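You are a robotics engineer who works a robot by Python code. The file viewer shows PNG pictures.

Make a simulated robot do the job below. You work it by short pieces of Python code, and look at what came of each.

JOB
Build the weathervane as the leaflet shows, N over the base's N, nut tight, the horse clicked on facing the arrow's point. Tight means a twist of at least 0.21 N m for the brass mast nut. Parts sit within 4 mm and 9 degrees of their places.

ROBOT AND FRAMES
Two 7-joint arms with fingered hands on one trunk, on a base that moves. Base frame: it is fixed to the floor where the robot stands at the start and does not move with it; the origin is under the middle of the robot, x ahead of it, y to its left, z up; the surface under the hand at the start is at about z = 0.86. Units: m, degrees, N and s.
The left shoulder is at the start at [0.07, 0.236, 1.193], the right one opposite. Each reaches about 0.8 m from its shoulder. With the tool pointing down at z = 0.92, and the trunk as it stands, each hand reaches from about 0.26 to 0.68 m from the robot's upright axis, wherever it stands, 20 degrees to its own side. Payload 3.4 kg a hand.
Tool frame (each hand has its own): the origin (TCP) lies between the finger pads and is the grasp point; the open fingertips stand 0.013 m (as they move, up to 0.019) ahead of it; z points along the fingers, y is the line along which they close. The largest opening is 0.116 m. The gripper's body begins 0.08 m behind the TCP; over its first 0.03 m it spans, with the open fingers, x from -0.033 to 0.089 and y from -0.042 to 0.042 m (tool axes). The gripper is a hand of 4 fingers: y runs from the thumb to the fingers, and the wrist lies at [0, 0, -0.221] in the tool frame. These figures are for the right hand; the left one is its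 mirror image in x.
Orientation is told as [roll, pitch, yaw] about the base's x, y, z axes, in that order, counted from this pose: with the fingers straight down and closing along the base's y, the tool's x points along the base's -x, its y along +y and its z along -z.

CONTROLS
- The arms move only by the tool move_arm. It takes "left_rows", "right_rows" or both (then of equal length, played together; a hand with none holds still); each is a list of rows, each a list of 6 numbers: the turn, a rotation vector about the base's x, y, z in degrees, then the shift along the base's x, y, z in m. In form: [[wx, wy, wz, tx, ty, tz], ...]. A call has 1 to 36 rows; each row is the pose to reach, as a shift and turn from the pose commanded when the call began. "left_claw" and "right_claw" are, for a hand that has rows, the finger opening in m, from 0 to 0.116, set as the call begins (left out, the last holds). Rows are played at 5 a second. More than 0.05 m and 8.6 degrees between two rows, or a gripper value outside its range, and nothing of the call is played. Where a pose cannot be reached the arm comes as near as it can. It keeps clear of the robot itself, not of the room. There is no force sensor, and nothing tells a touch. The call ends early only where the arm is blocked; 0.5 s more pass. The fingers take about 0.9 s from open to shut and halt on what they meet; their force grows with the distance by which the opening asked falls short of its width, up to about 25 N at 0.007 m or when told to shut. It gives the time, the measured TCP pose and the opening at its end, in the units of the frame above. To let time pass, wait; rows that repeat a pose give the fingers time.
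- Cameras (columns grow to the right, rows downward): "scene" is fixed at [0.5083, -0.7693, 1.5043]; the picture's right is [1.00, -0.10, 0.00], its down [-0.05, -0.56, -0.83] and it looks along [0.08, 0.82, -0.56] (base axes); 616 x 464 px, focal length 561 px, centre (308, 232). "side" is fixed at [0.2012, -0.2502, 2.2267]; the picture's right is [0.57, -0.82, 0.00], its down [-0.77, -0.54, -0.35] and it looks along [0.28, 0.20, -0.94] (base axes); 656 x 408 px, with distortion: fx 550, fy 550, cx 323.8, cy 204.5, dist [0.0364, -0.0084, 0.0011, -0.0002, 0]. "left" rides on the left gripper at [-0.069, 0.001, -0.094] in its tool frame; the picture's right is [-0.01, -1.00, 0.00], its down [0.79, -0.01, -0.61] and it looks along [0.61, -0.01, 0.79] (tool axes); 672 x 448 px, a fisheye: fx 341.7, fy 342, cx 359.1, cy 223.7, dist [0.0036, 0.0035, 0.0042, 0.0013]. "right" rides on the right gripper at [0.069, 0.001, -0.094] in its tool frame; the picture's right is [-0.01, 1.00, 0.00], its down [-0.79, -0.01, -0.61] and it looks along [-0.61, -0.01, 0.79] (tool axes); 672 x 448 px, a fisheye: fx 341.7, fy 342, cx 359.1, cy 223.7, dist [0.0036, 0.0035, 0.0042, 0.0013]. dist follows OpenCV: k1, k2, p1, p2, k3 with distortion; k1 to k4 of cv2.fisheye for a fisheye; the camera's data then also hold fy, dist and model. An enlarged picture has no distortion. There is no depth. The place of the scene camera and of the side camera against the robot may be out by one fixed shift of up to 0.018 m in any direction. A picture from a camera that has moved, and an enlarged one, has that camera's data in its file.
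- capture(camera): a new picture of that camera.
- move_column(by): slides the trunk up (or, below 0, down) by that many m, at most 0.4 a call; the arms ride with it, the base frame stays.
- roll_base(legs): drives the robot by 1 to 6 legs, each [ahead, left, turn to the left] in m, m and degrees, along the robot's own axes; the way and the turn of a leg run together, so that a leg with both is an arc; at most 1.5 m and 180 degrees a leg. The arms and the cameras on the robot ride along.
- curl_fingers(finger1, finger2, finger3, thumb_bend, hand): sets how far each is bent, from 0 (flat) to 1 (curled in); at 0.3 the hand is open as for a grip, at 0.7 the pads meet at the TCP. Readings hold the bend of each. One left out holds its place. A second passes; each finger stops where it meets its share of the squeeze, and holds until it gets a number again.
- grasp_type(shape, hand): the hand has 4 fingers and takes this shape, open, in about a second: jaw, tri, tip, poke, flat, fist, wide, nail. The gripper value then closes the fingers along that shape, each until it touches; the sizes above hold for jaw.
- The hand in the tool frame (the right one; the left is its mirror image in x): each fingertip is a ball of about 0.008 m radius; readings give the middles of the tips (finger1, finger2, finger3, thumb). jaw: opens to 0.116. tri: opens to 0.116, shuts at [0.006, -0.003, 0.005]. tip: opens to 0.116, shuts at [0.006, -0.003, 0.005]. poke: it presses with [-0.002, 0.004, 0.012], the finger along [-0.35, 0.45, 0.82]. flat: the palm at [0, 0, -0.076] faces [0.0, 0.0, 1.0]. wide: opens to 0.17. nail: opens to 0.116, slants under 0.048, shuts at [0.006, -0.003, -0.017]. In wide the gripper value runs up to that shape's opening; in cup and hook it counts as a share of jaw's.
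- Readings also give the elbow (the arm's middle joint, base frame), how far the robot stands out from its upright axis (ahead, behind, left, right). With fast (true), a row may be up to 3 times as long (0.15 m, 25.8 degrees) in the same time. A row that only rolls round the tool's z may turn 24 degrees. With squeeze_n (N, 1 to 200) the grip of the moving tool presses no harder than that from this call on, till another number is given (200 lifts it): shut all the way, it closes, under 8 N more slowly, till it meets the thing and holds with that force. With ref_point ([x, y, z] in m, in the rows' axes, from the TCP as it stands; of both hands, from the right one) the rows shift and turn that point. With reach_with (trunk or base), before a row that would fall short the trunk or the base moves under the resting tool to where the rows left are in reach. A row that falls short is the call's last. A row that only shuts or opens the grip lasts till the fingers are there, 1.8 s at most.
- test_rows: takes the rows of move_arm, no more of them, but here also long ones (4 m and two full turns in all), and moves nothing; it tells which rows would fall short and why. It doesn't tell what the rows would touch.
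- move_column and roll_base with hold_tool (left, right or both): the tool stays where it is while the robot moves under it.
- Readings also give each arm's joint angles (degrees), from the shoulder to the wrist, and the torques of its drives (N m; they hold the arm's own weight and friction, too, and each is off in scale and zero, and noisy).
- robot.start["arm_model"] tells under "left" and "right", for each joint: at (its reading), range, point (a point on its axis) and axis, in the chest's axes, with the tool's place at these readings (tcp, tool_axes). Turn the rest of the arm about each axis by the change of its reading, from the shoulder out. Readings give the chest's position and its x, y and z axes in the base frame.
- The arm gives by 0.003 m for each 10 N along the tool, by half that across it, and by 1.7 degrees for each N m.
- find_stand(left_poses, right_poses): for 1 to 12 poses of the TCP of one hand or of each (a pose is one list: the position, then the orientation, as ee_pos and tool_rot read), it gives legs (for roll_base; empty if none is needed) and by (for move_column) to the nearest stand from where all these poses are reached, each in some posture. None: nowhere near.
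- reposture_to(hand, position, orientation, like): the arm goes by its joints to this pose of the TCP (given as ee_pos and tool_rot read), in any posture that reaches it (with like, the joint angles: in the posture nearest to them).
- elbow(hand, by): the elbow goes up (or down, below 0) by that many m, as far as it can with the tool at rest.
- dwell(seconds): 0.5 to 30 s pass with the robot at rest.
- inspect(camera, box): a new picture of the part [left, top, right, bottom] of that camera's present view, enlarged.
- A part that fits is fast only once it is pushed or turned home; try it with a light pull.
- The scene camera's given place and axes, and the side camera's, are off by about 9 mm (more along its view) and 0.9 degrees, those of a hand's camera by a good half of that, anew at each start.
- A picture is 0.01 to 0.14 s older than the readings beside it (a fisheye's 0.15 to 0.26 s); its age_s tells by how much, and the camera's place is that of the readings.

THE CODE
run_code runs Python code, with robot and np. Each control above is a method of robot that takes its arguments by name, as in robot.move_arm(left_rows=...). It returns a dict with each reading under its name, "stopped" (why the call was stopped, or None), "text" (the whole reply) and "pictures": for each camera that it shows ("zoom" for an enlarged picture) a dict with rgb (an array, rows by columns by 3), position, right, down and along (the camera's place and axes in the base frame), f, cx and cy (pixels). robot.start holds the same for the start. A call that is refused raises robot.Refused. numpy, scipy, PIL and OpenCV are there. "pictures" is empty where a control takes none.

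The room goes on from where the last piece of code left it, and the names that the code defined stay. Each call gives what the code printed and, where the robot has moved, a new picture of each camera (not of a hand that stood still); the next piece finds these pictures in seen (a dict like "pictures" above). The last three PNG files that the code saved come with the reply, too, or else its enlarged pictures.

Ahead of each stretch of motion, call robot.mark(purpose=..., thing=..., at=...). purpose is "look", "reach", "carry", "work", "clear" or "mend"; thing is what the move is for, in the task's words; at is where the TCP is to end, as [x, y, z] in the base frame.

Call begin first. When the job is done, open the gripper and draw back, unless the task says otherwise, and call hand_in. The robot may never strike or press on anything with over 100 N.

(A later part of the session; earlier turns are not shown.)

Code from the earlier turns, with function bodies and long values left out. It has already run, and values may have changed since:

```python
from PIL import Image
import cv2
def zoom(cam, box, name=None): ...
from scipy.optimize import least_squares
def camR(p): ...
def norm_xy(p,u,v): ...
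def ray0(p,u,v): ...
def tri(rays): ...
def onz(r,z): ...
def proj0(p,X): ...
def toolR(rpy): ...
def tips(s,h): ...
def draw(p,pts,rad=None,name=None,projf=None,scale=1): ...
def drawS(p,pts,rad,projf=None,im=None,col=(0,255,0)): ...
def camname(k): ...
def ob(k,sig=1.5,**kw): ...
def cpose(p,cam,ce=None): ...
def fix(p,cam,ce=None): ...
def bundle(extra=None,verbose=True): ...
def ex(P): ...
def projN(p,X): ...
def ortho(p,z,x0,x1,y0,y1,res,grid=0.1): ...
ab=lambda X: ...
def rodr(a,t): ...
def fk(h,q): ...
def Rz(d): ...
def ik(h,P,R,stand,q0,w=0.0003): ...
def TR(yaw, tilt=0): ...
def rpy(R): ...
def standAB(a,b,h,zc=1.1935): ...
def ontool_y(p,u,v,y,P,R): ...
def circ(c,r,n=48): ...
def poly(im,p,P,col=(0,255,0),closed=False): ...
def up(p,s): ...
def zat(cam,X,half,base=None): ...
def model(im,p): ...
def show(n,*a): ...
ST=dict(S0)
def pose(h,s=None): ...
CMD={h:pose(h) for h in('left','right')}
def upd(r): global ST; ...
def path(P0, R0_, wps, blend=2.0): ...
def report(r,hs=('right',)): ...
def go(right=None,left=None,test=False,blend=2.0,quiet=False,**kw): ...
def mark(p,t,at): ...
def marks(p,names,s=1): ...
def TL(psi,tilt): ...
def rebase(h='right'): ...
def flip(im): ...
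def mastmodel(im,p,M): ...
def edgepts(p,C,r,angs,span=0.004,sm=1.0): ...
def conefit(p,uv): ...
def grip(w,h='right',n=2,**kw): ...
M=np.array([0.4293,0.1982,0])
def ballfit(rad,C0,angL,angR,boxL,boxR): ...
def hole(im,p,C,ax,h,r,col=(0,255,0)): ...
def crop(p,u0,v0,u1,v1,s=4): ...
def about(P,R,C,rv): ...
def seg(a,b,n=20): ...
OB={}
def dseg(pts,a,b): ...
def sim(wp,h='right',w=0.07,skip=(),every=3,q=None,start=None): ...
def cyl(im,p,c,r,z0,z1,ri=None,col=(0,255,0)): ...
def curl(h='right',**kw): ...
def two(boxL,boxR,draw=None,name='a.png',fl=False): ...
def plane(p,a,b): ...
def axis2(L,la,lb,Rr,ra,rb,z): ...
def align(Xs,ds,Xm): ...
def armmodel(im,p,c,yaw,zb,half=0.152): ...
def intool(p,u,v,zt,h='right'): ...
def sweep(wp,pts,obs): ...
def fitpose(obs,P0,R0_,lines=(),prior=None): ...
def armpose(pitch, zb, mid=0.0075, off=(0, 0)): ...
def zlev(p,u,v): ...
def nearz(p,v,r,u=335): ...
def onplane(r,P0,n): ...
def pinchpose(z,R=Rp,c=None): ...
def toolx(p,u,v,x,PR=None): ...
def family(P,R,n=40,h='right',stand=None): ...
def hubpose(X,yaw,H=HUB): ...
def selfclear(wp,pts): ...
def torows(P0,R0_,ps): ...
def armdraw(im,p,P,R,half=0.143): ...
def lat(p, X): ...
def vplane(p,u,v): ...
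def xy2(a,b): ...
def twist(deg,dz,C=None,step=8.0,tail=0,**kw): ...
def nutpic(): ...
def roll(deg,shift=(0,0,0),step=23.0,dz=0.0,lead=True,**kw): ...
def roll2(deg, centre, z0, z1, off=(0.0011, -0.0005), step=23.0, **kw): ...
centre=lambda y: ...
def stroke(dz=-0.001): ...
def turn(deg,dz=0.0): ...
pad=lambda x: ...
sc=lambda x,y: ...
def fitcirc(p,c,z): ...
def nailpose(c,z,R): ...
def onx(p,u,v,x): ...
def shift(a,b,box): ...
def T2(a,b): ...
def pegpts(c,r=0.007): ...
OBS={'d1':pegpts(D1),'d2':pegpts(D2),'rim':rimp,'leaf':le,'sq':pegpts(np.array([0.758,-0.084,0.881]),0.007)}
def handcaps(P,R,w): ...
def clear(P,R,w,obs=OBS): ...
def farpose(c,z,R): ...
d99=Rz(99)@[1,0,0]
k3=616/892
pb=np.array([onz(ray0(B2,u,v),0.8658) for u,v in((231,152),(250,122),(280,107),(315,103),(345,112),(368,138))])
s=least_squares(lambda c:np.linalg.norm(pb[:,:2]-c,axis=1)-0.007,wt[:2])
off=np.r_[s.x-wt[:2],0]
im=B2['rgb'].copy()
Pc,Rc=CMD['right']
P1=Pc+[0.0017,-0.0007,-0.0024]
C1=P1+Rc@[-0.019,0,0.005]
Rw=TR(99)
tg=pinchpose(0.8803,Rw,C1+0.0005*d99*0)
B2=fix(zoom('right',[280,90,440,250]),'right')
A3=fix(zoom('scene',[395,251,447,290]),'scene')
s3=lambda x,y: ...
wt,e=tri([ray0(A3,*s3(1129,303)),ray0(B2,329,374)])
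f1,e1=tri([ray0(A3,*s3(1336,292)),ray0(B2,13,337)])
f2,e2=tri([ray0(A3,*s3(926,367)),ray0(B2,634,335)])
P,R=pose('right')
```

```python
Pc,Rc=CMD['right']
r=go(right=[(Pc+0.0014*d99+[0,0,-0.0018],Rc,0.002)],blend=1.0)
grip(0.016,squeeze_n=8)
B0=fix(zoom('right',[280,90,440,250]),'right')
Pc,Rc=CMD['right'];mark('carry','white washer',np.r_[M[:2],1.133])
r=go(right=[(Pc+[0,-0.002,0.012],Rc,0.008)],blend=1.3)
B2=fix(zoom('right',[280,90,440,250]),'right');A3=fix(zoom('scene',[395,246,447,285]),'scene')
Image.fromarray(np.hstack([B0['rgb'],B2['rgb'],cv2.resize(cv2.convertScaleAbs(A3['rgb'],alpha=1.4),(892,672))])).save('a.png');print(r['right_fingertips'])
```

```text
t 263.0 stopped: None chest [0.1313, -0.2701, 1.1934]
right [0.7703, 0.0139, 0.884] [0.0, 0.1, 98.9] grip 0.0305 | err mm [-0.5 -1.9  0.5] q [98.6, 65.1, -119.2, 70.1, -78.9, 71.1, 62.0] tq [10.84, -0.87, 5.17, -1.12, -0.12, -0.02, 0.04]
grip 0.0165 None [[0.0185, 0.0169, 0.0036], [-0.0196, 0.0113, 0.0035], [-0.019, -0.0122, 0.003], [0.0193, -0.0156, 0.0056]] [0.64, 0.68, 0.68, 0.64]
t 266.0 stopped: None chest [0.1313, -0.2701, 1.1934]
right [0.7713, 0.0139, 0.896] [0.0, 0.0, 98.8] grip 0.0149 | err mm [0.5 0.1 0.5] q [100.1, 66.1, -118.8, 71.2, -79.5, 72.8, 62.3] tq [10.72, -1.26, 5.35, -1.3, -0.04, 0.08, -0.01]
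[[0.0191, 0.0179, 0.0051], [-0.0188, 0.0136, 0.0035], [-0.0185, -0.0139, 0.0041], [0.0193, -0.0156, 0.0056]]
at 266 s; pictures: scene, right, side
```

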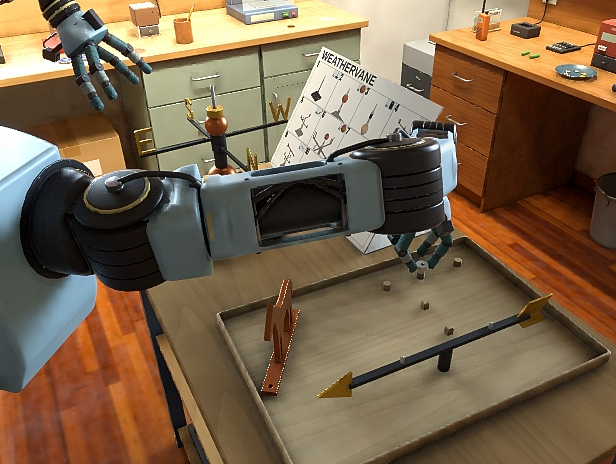

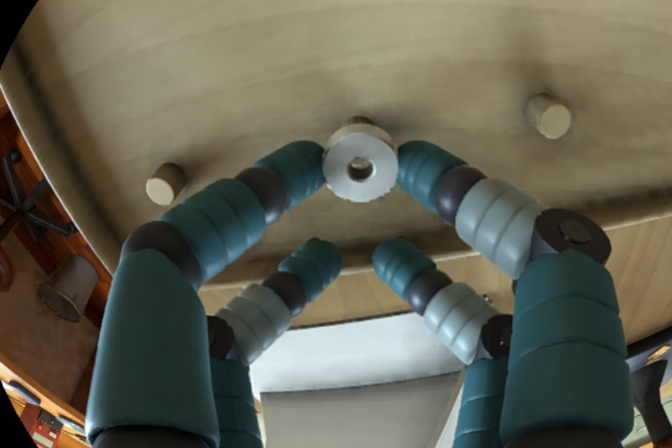

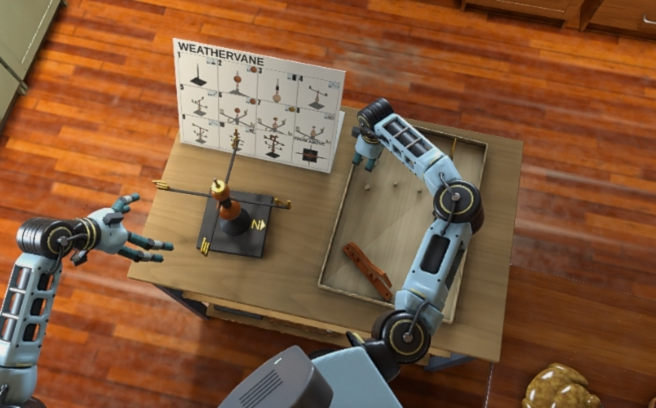

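```python
Image.fromarray(np.hstack([B0['rgb'],B2['rgb']])).save('a.png');Image.fromarray(cv2.resize(cv2.convertScaleAbs(A3['rgb'],alpha=1.4),(892,672))).save('b.png')
Pc,Rc=CMD['right'];Rh=TR(72)
hov=np.r_[M[:2],1.1605+0.010+0.009]-Rh@[0.0188,0.0012,0]
wp=[(Pc+[-0.005,-0.025,0.05],Rc,0.03),(np.r_[0.67,-0.02,1.08],TR(90),0.04,7),(np.r_[0.53,0.10,1.20],TR(78),0.04,7),(hov+[0.008,-0.008,0.016],Rh,0.035,6),(hov,Rh,0.012)]
q=sim(wp,w=0.016,every=3)
ps=path(Pc,Rc,wp);print([clear(P,R,0.016,{'leaf':OB['leaf']})['leaf'] for P,R in ps[:10]])
```

```text
0 [0.77  0.01  0.902] [ 100.   66. -119.   71.  -79.   74.   62.] 0.0 elb [ 0.65 -0.26  1.2 ]
3 [ 0.743 -0.013  0.977] [ 112.   76. -116.   86.  -84.   86.   70.] 0.0 elb [ 0.65 -0.3   1.22]
6 [ 0.677 -0.017  1.068] [ 122.   77. -110.   98.  -82.  100.   89.] 0.0 elb [ 0.65 -0.31  1.23]
9 [0.605 0.036 1.136] [ 125.   62. -106.   95.  -73.  104.  107.] 0.0 elb [ 0.63 -0.26  1.27]
12 [0.533 0.1   1.194] [ 126.   42. -103.   81.  -66.  106.  119.] 0.0 elb [ 0.59 -0.18  1.32]
15 [0.47  0.176 1.197] [ 122.   22. -102.   60.  -64.  105.  123.] 0.0 elb [ 0.53 -0.11  1.33]
18 [0.437 0.215 1.182] [ 118.   11. -103.   47.  -65.  104.  123.] 0.0 elb [ 0.49 -0.07  1.32]
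19 [0.436 0.216 1.18 ] [ 118.   11. -103.   47.  -65.  104.  123.] 0.0 elb [ 0.48 -0.07  1.32]
{'horse': (np.float64(0.149), 'f0.0191', 4), 'mast': (np.float64(0.012), 'f0.0191', 19), 'leaf': (np.float64(0.038), 'box', 0), 'arrow': (np.float64(0.136), 'cam', 0), 'lefthand': (np.float64(0.106), 'f-0.0191', 19), 'nsM': (np.float64(0.074), 'f0.0191', 11), 'ewM': (np.float64(0.085), 'f-0.019-1', 19)}
[(0.0392, 'box'), (0.0519, 'box'), (0.0694, 'box'), (0.0833, 'd-0.019-1'), (0.0909, 'd-0.019-1'), (0.1077, 'm-0.019-1'), (0.1282, 'm-0.019-1'), (0.1431, 'm-0.019-1'), (0.1566, 'm-0.019-1'), (0.1754, 'm-0.019-1')]
at 266 s; pictures: a.png, b.png
```

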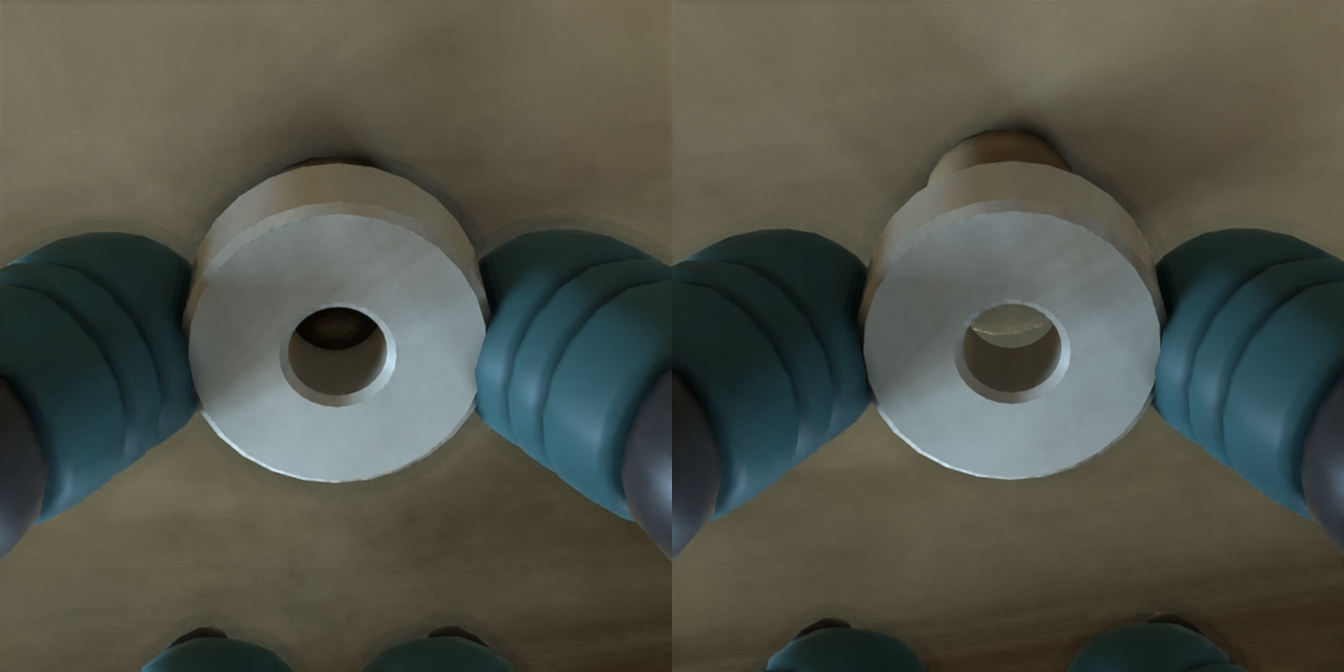

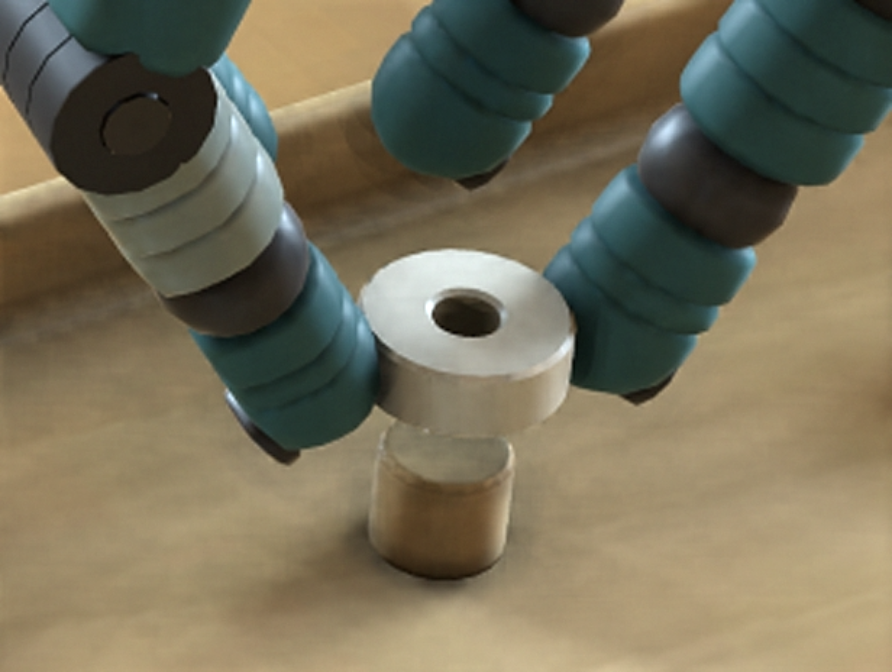

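```python
r=go(right=wp)
L,Rr=two([315,270,405,360],[280,90,440,250]);print(r['right_fingertips'])
```

```text
t 271.2 stopped: None chest [0.1305, -0.2693, 1.1974]
right [0.4353, 0.2157, 1.18] [-0.1, 0.1, 71.8] grip 0.0153 | err mm [-1.  -0.   0.5] q [118.4, 11.5, -102.5, 48.8, -64.8, 103.3, 123.9] tq [13.44, 1.35, 3.84, -1.96, -0.04, -0.02, -0.03]
[[0.0191, 0.0179, 0.0051], [-0.019, 0.0157, 0.0046], [-0.0185, -0.0165, 0.004], [0.0193, -0.0156, 0.0056]]
at 271 s; pictures: scene, right, side, a.png
```

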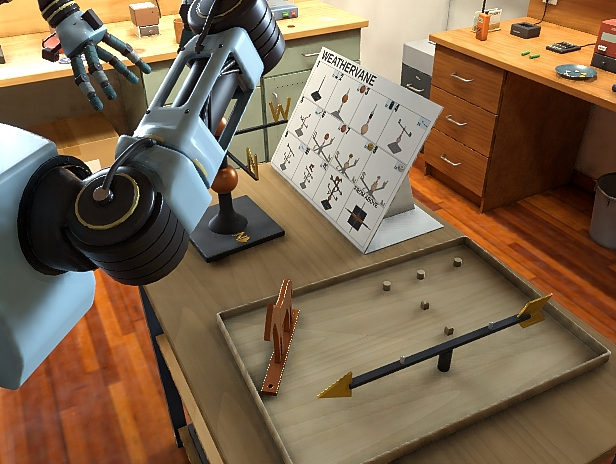

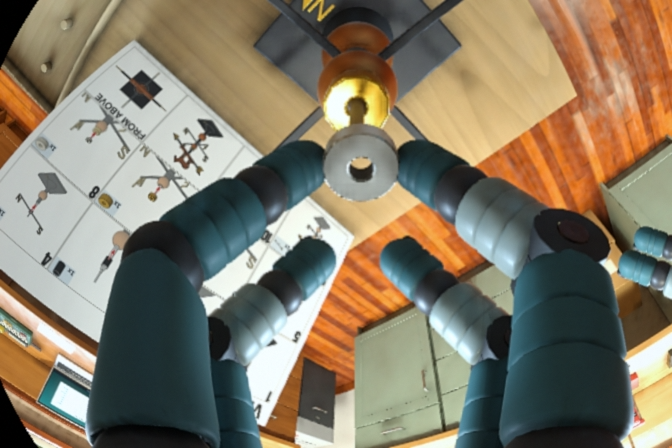

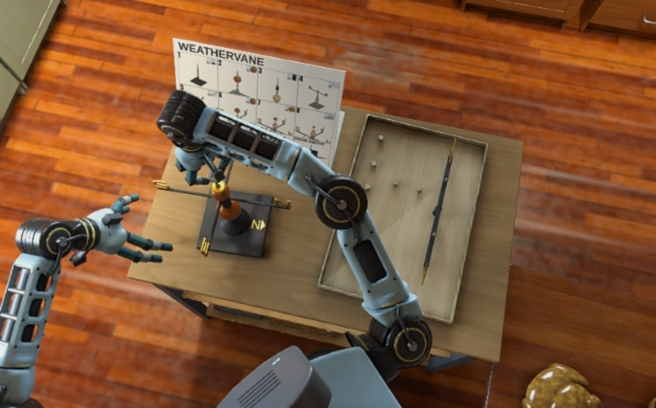

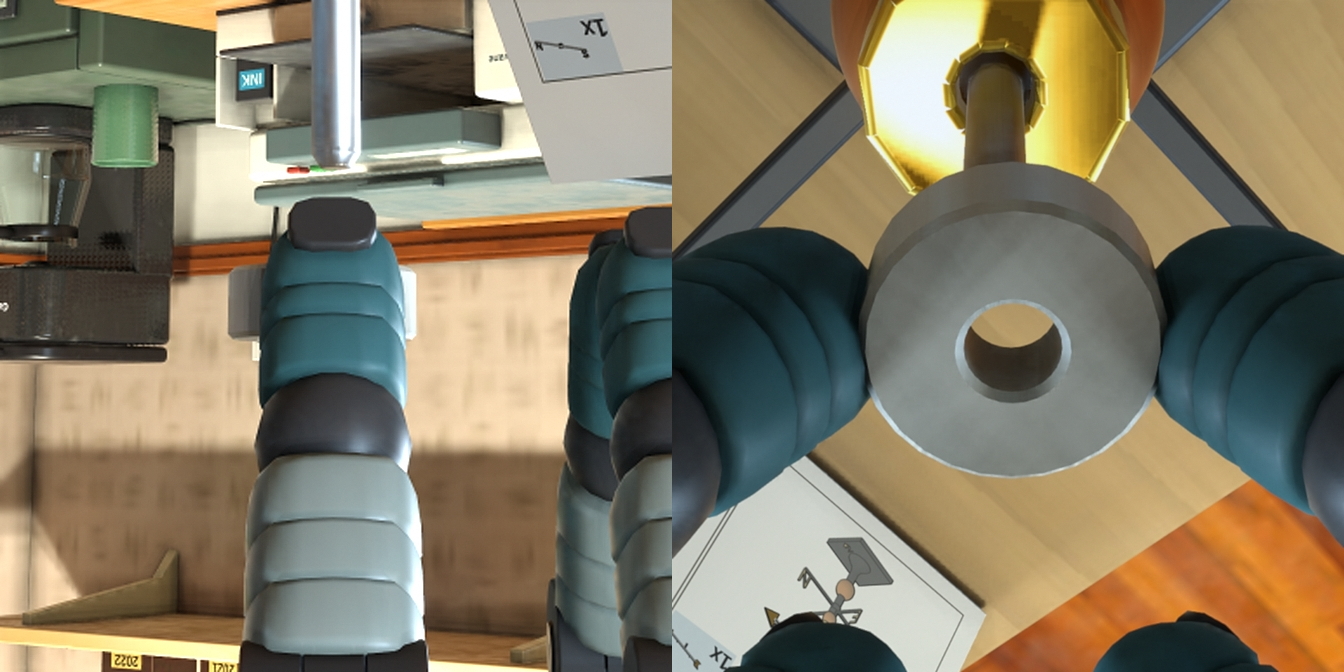

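```python
Pc,Rc=CMD['right'];d72=Rz(72)@[1,0,0]
r=go(right=[(Pc+0.00165*d72-0.0014*Rc[:,1]+[0,0,-0.0095],Rc,0.004)],blend=1.3)
L,Rr=two([315,270,405,360],[280,90,440,250])
```

```text
t 272.5 stopped: None chest [0.1306, -0.2694, 1.1974]
right [0.4369, 0.2183, 1.1705] [-0.1, 0.1, 71.8] grip 0.0153 | err mm [-1.2  1.5  0.5] q [117.6, 12.5, -102.8, 50.6, -65.1, 102.1, 124.4] tq [13.59, 1.32, 4.07, -1.87, 0.0, 0.02, 0.03]
at 273 s; pictures: scene, right, side, a.png
```

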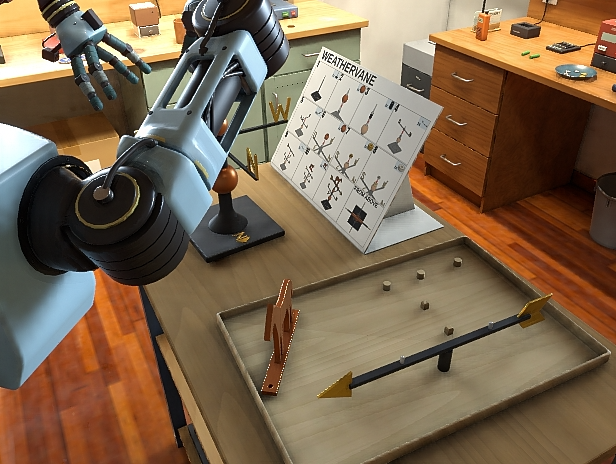

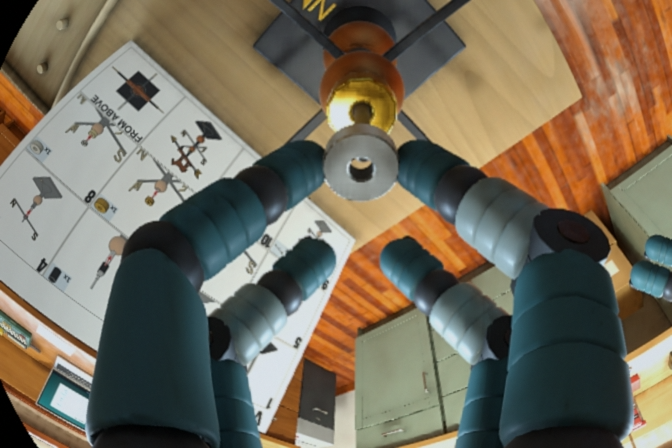

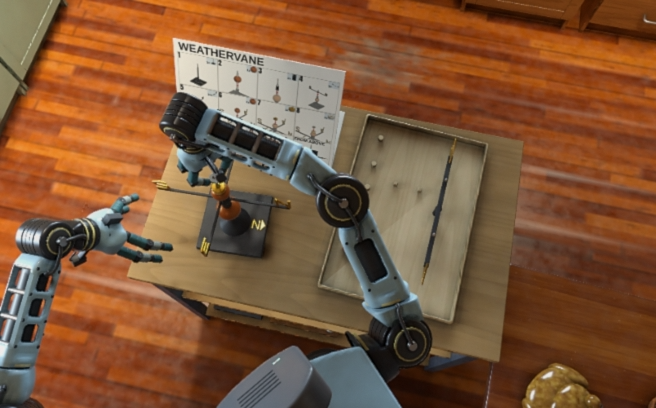

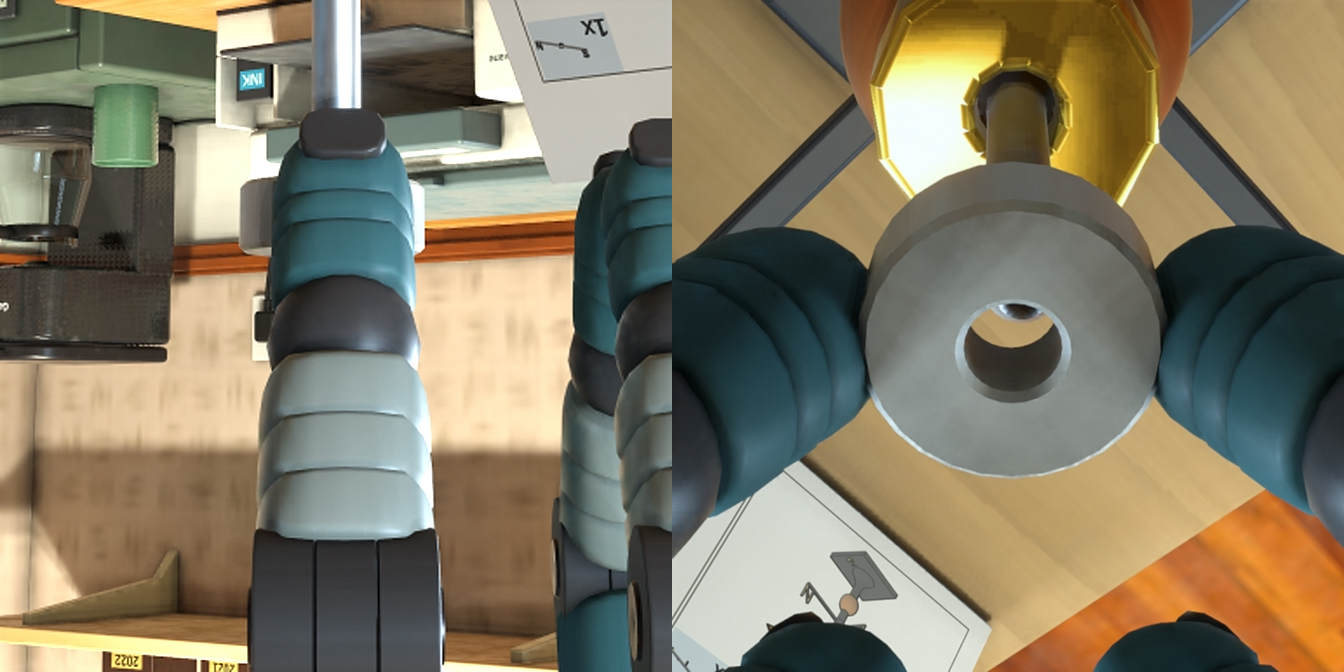

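```python
Pc,Rc=CMD['right'];P1=Pc+0.0004*d72+0.0005*Rc[:,1];zW0=Pc[2]
r=go(right=[(P1+[0,0,-0.001],Rc,0.002),(P1+[0,0,-0.012],Rc,0.003)],blend=1.0)
L,Rr=two([315,240,405,330],[280,90,440,250]);print(r['right_fingertips'])
```

```text
t 274.1 stopped: None chest [0.1305, -0.2693, 1.1974]
right [0.4379, 0.2159, 1.1599] [-0.1, 0.1, 71.8] grip 0.0153 | err mm [ 0.2 -1.5  1.9] q [116.8, 13.4, -103.0, 52.6, -65.4, 100.7, 125.3] tq [13.51, 1.19, 4.23, -1.96, -0.07, -0.04, 0.01]
[[0.0191, 0.0179, 0.0051], [-0.019, 0.0157, 0.0046], [-0.0185, -0.0165, 0.004], [0.0193, -0.0156, 0.0056]]
at 274 s; pictures: scene, right, side, a.png
```

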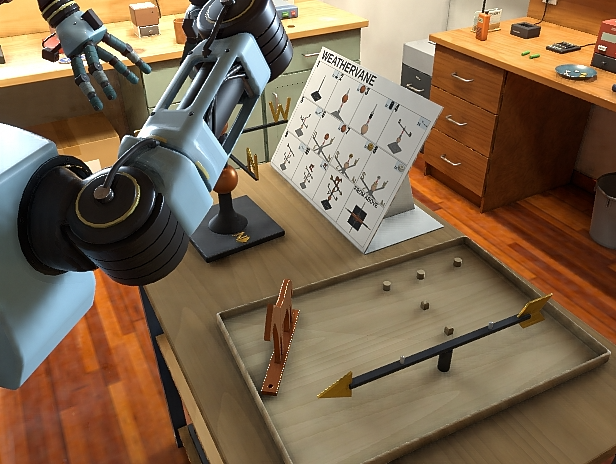

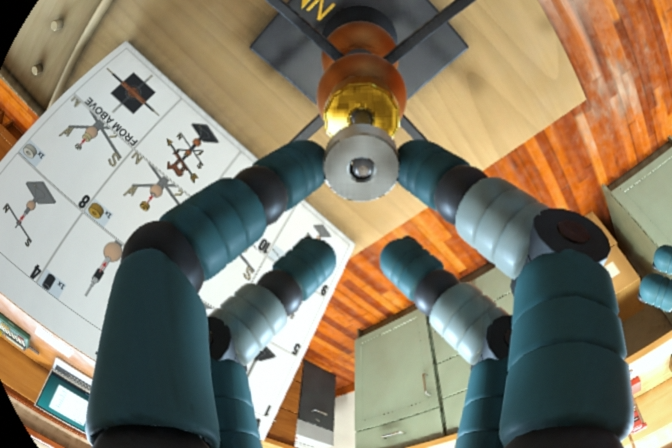

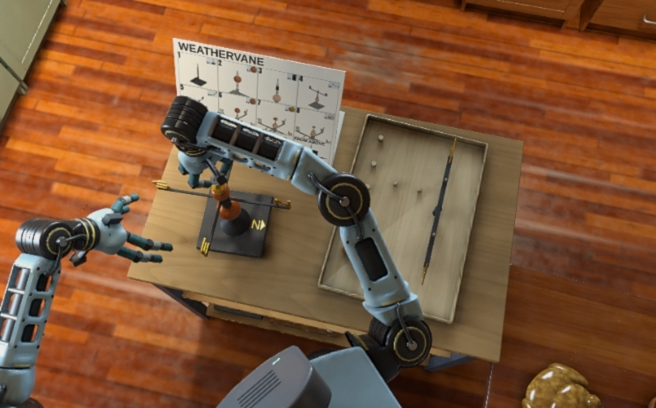

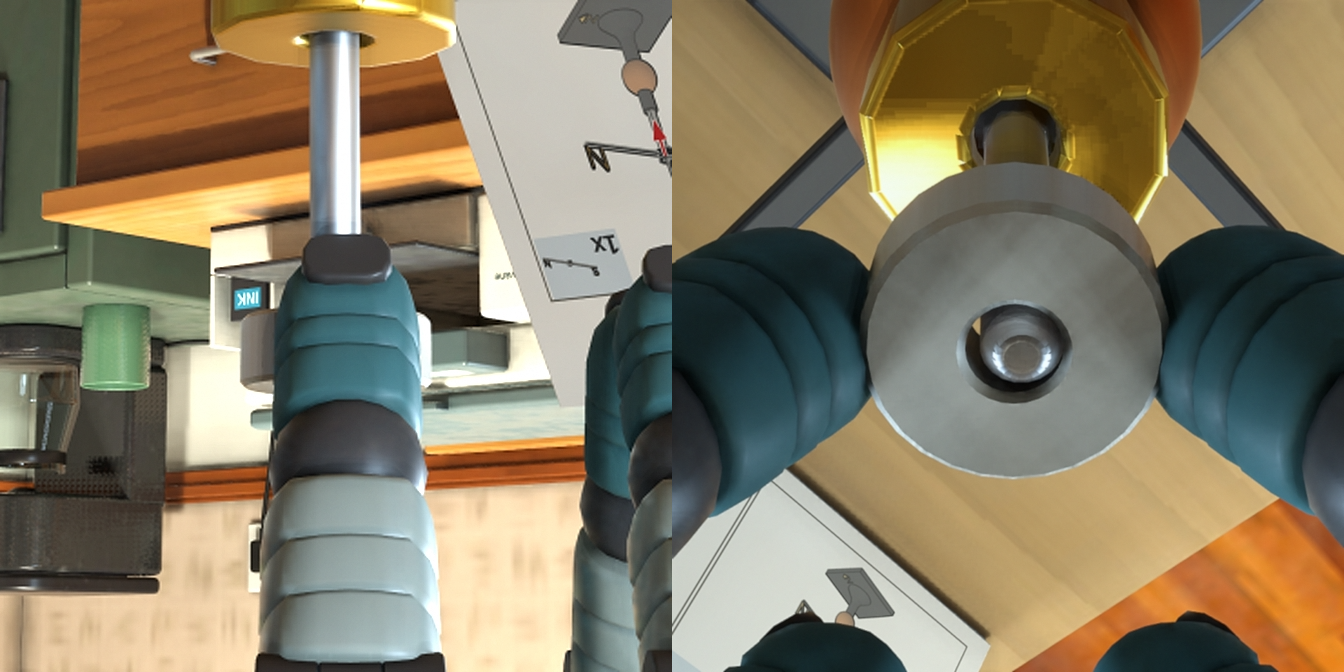

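```python
Pc,Rc=CMD['right'];P1=Pc+0.0005*Rc[:,1]
r=go(right=[(P1+[0,0,-0.004],Rc,0.005),(P1+[0,0,-0.028],Rc,0.008)],blend=1.5)
L0=nutpic()
mark('clear','white washer',P1+[0,0,0.03])
grip(0.036,n=1,squeeze_n=200)
L,Rr=two([315,210,405,300],[280,90,440,250]);Image.fromarray(L0['rgb']).save('b.png')
```

```text
t 275.6 stopped: None chest [0.1306, -0.2694, 1.1974]
right [0.4377, 0.2173, 1.1304] [-0.1, 0.1, 71.8] grip 0.0153 | err mm [ 0.4 -0.2  0.4] q [114.8, 15.3, -103.8, 57.0, -66.4, 97.3, 127.0] tq [12.94, 0.96, 4.21, -1.82, 0.0, -0.01, 0.02]
grip 0.0357 None [[0.0189, 0.0259, 0.005], [-0.0187, 0.0266, 0.0044], [-0.0188, -0.0251, 0.0039], [0.0193, -0.0258, 0.0052]] [0.57, 0.58, 0.58, 0.58]
at 277 s; pictures: scene, right, side, a.png, b.png
```

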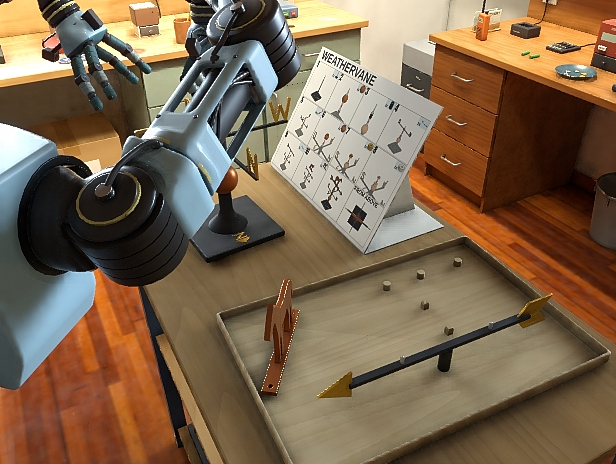

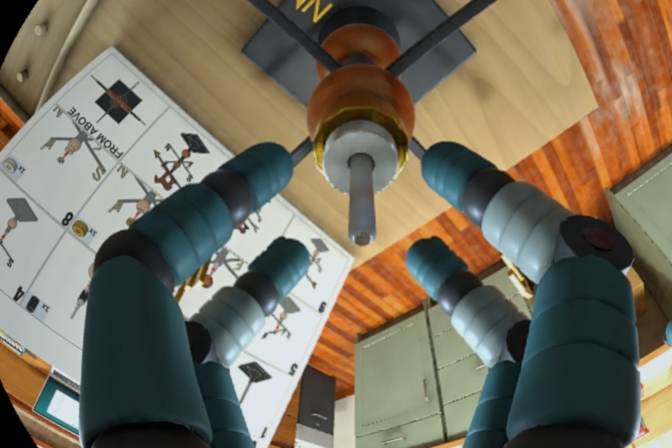

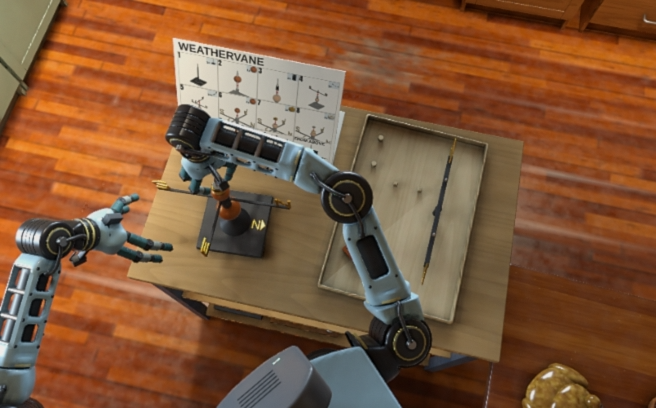

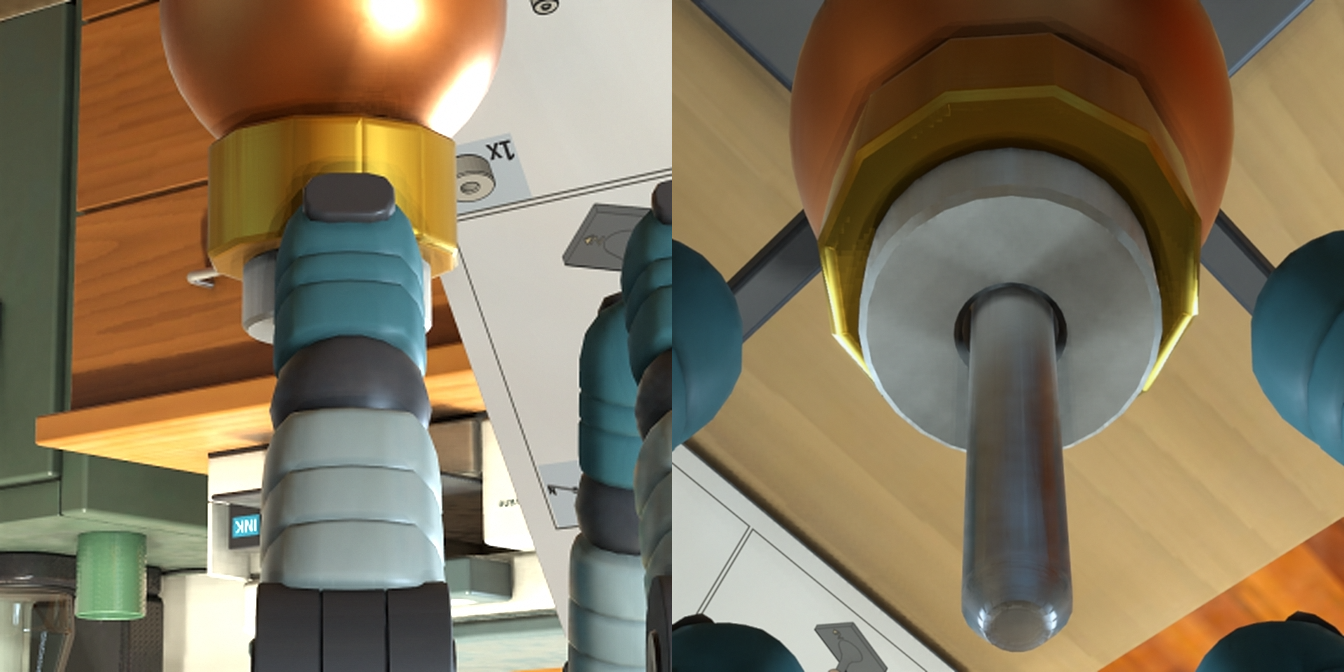

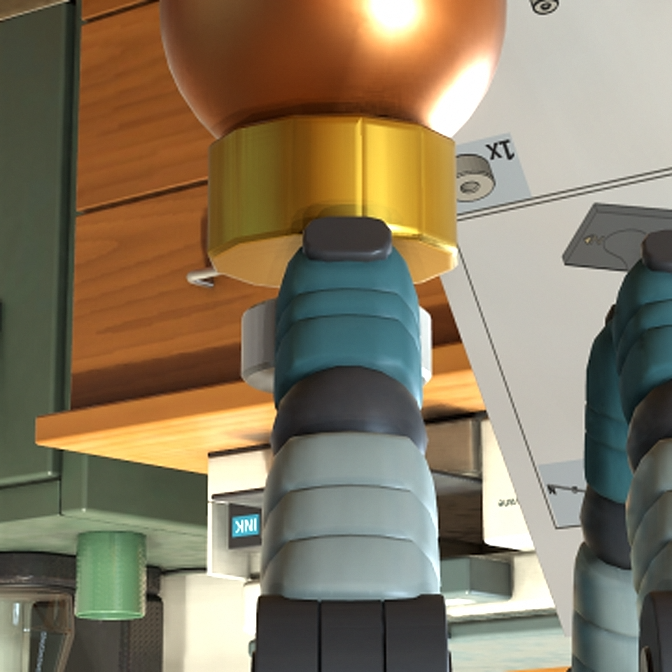

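```python
A=fix(zoom('scene',[385,305,505,395]),'scene');A1=fix(zoom('scene',[305,285,565,410]),'scene');H=fix(zoom('scene',[225,270,345,400]),'scene')
S=fix(zoom('side',[385,130,495,295]),'side');Lf=fix(zoom('scene',[300,150,400,245]),'scene')
print([x['rgb'].shape for x in(A,A1,H,S,Lf)])
up2=lambda p,f=1.5:cv2.resize(cv2.convertScaleAbs(p['rgb'],alpha=1.3),None,fx=f,fy=f,interpolation=cv2.INTER_CUBIC)
Image.fromarray(up2(A,1.7)).save('a.png');Image.fromarray(up2(H,1.7)).save('b.png');Image.fromarray(up2(Lf,1.8)).save('c.png')
```

```text
[(464, 616, 3), (464, 616, 3), (464, 616, 3), (412, 656, 3), (464, 616, 3)]
at 277 s; pictures: a.png, b.png, c.png
```

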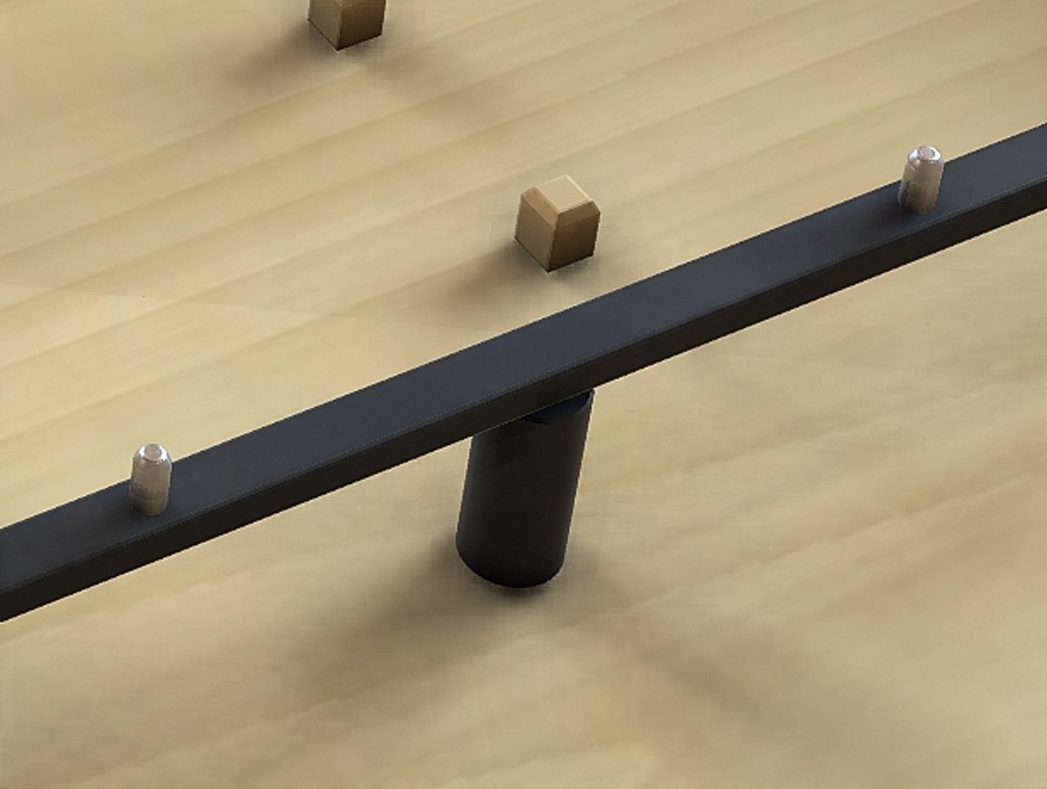

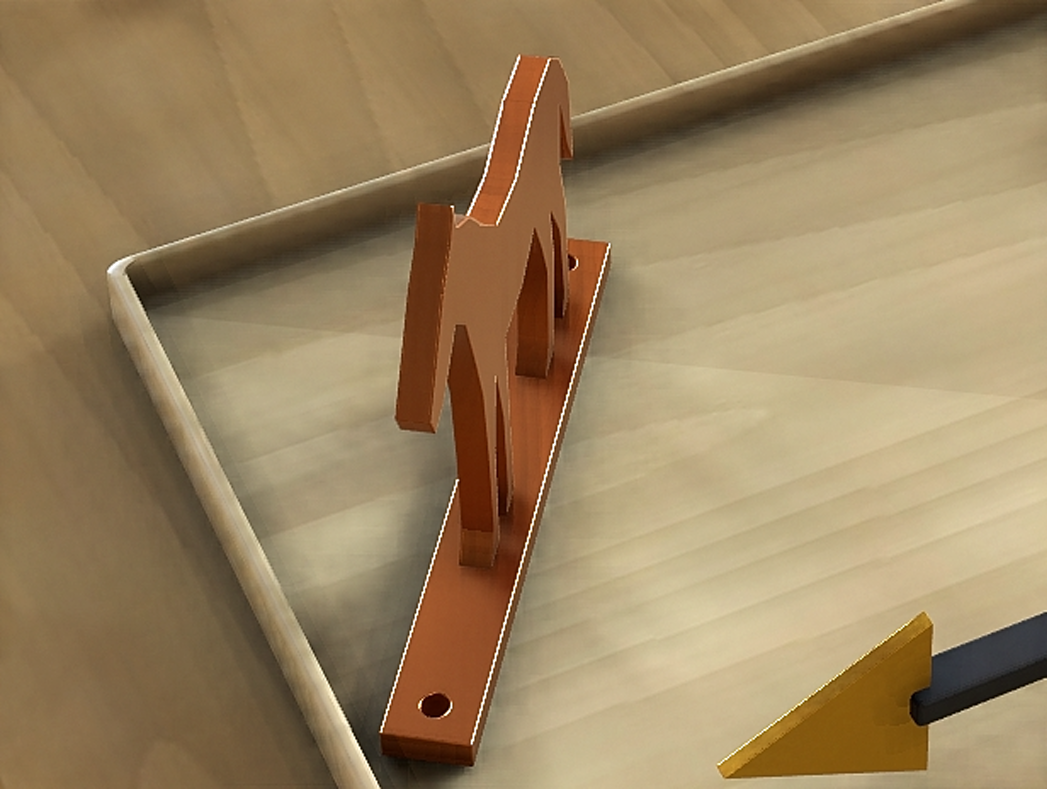

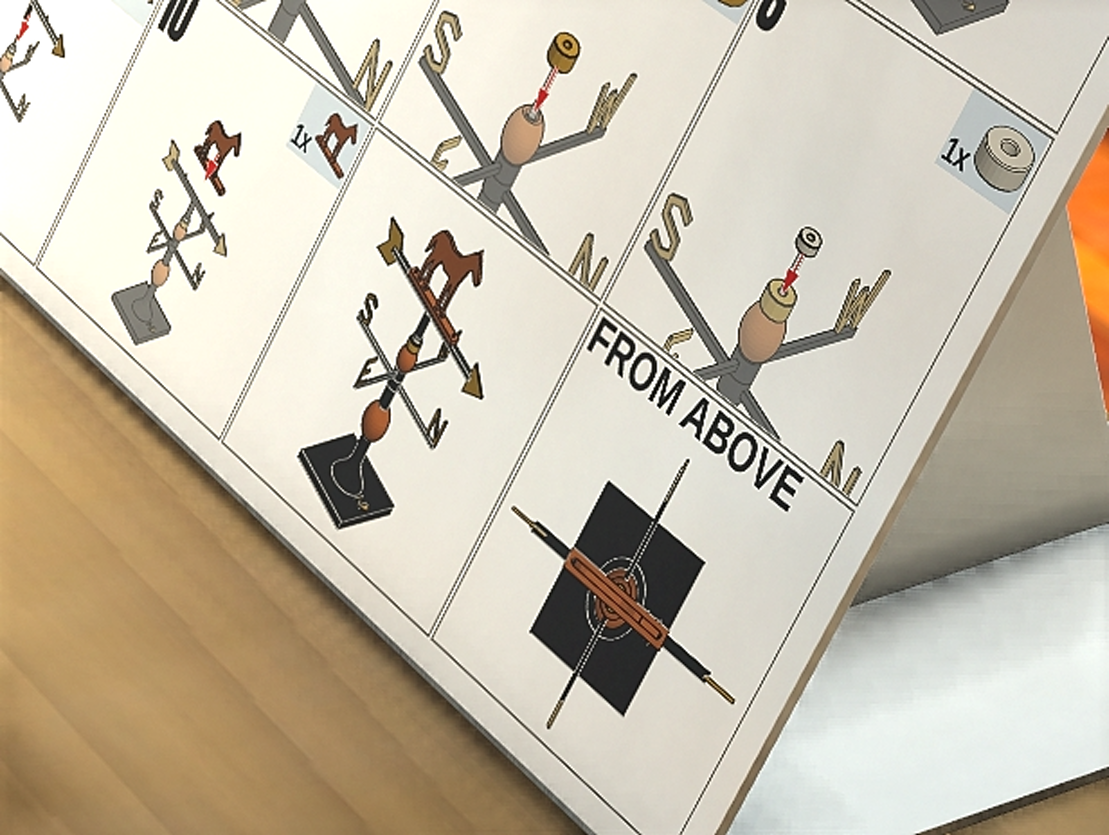

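```python
k=1/1.7
sb=onz(ray0(A,510*k,549*k),0.8640);print('socket bottom',sb)
ua=Rz(19.5)@[1,0,0];va=Rz(19.5)@[0,1,0]
def onvp(p,u,v,X0,n):
    o,d=ray0(p,u,v);return o+d*((X0-o)@n)/(d@n)
for n,uv,off in(('pinF top',(152,452),0),('pinF base',(149,504),0),('pinT top',(925,153),0),('pinT base',(917,202),0),('bar top near',(520,386),-0.006),('bar top far',(520,328),0.006),('bar bottom near',(520,416),-0.006)):
    X=onvp(A,uv[0]*k,uv[1]*k,sb+off*va,va);print(n,X.round(4),round((X-sb)@ua,4))
im=A['rgb'].copy();cyl(im,A,sb,0.010,0.864,0.9015)
for s in(-1,1): cyl(im,A,sb+s*0.076*ua,0.003,0.910,0.922)
for y in(-0.006,0.006):
    for z in(0.902,0.910): poly(im,A,[sb*[1,1,0]+s*0.12*ua+y*va+[0,0,z] for s in(-1,1)])
Image.fromarray(cv2.resize(im,None,fx=1.7,fy=1.7,interpolation=cv2.INTER_CUBIC)).save('a.png');Image.fromarray(up2(A1,1.7)).save('b.png');Image.fromarray(up2(S,1.7)).save('c.png')
```

```text
socket bottom [ 0.7515 -0.2137  0.864 ]
pinF top [ 0.6796 -0.2392  0.923 ] -0.0762
pinF base [ 0.6801 -0.239   0.911 ] -0.0757
pinT top [ 0.8227 -0.1885  0.9232] 0.0755
pinT base [ 0.8233 -0.1883  0.9117] 0.0762
bar top near [ 0.7446 -0.2225  0.9126] -0.0094
bar top far [ 0.7492 -0.2082  0.9107] -0.0003
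bar bottom near [ 0.7456 -0.2222  0.9053] -0.0083
at 277 s; pictures: a.png, b.png, c.png
```

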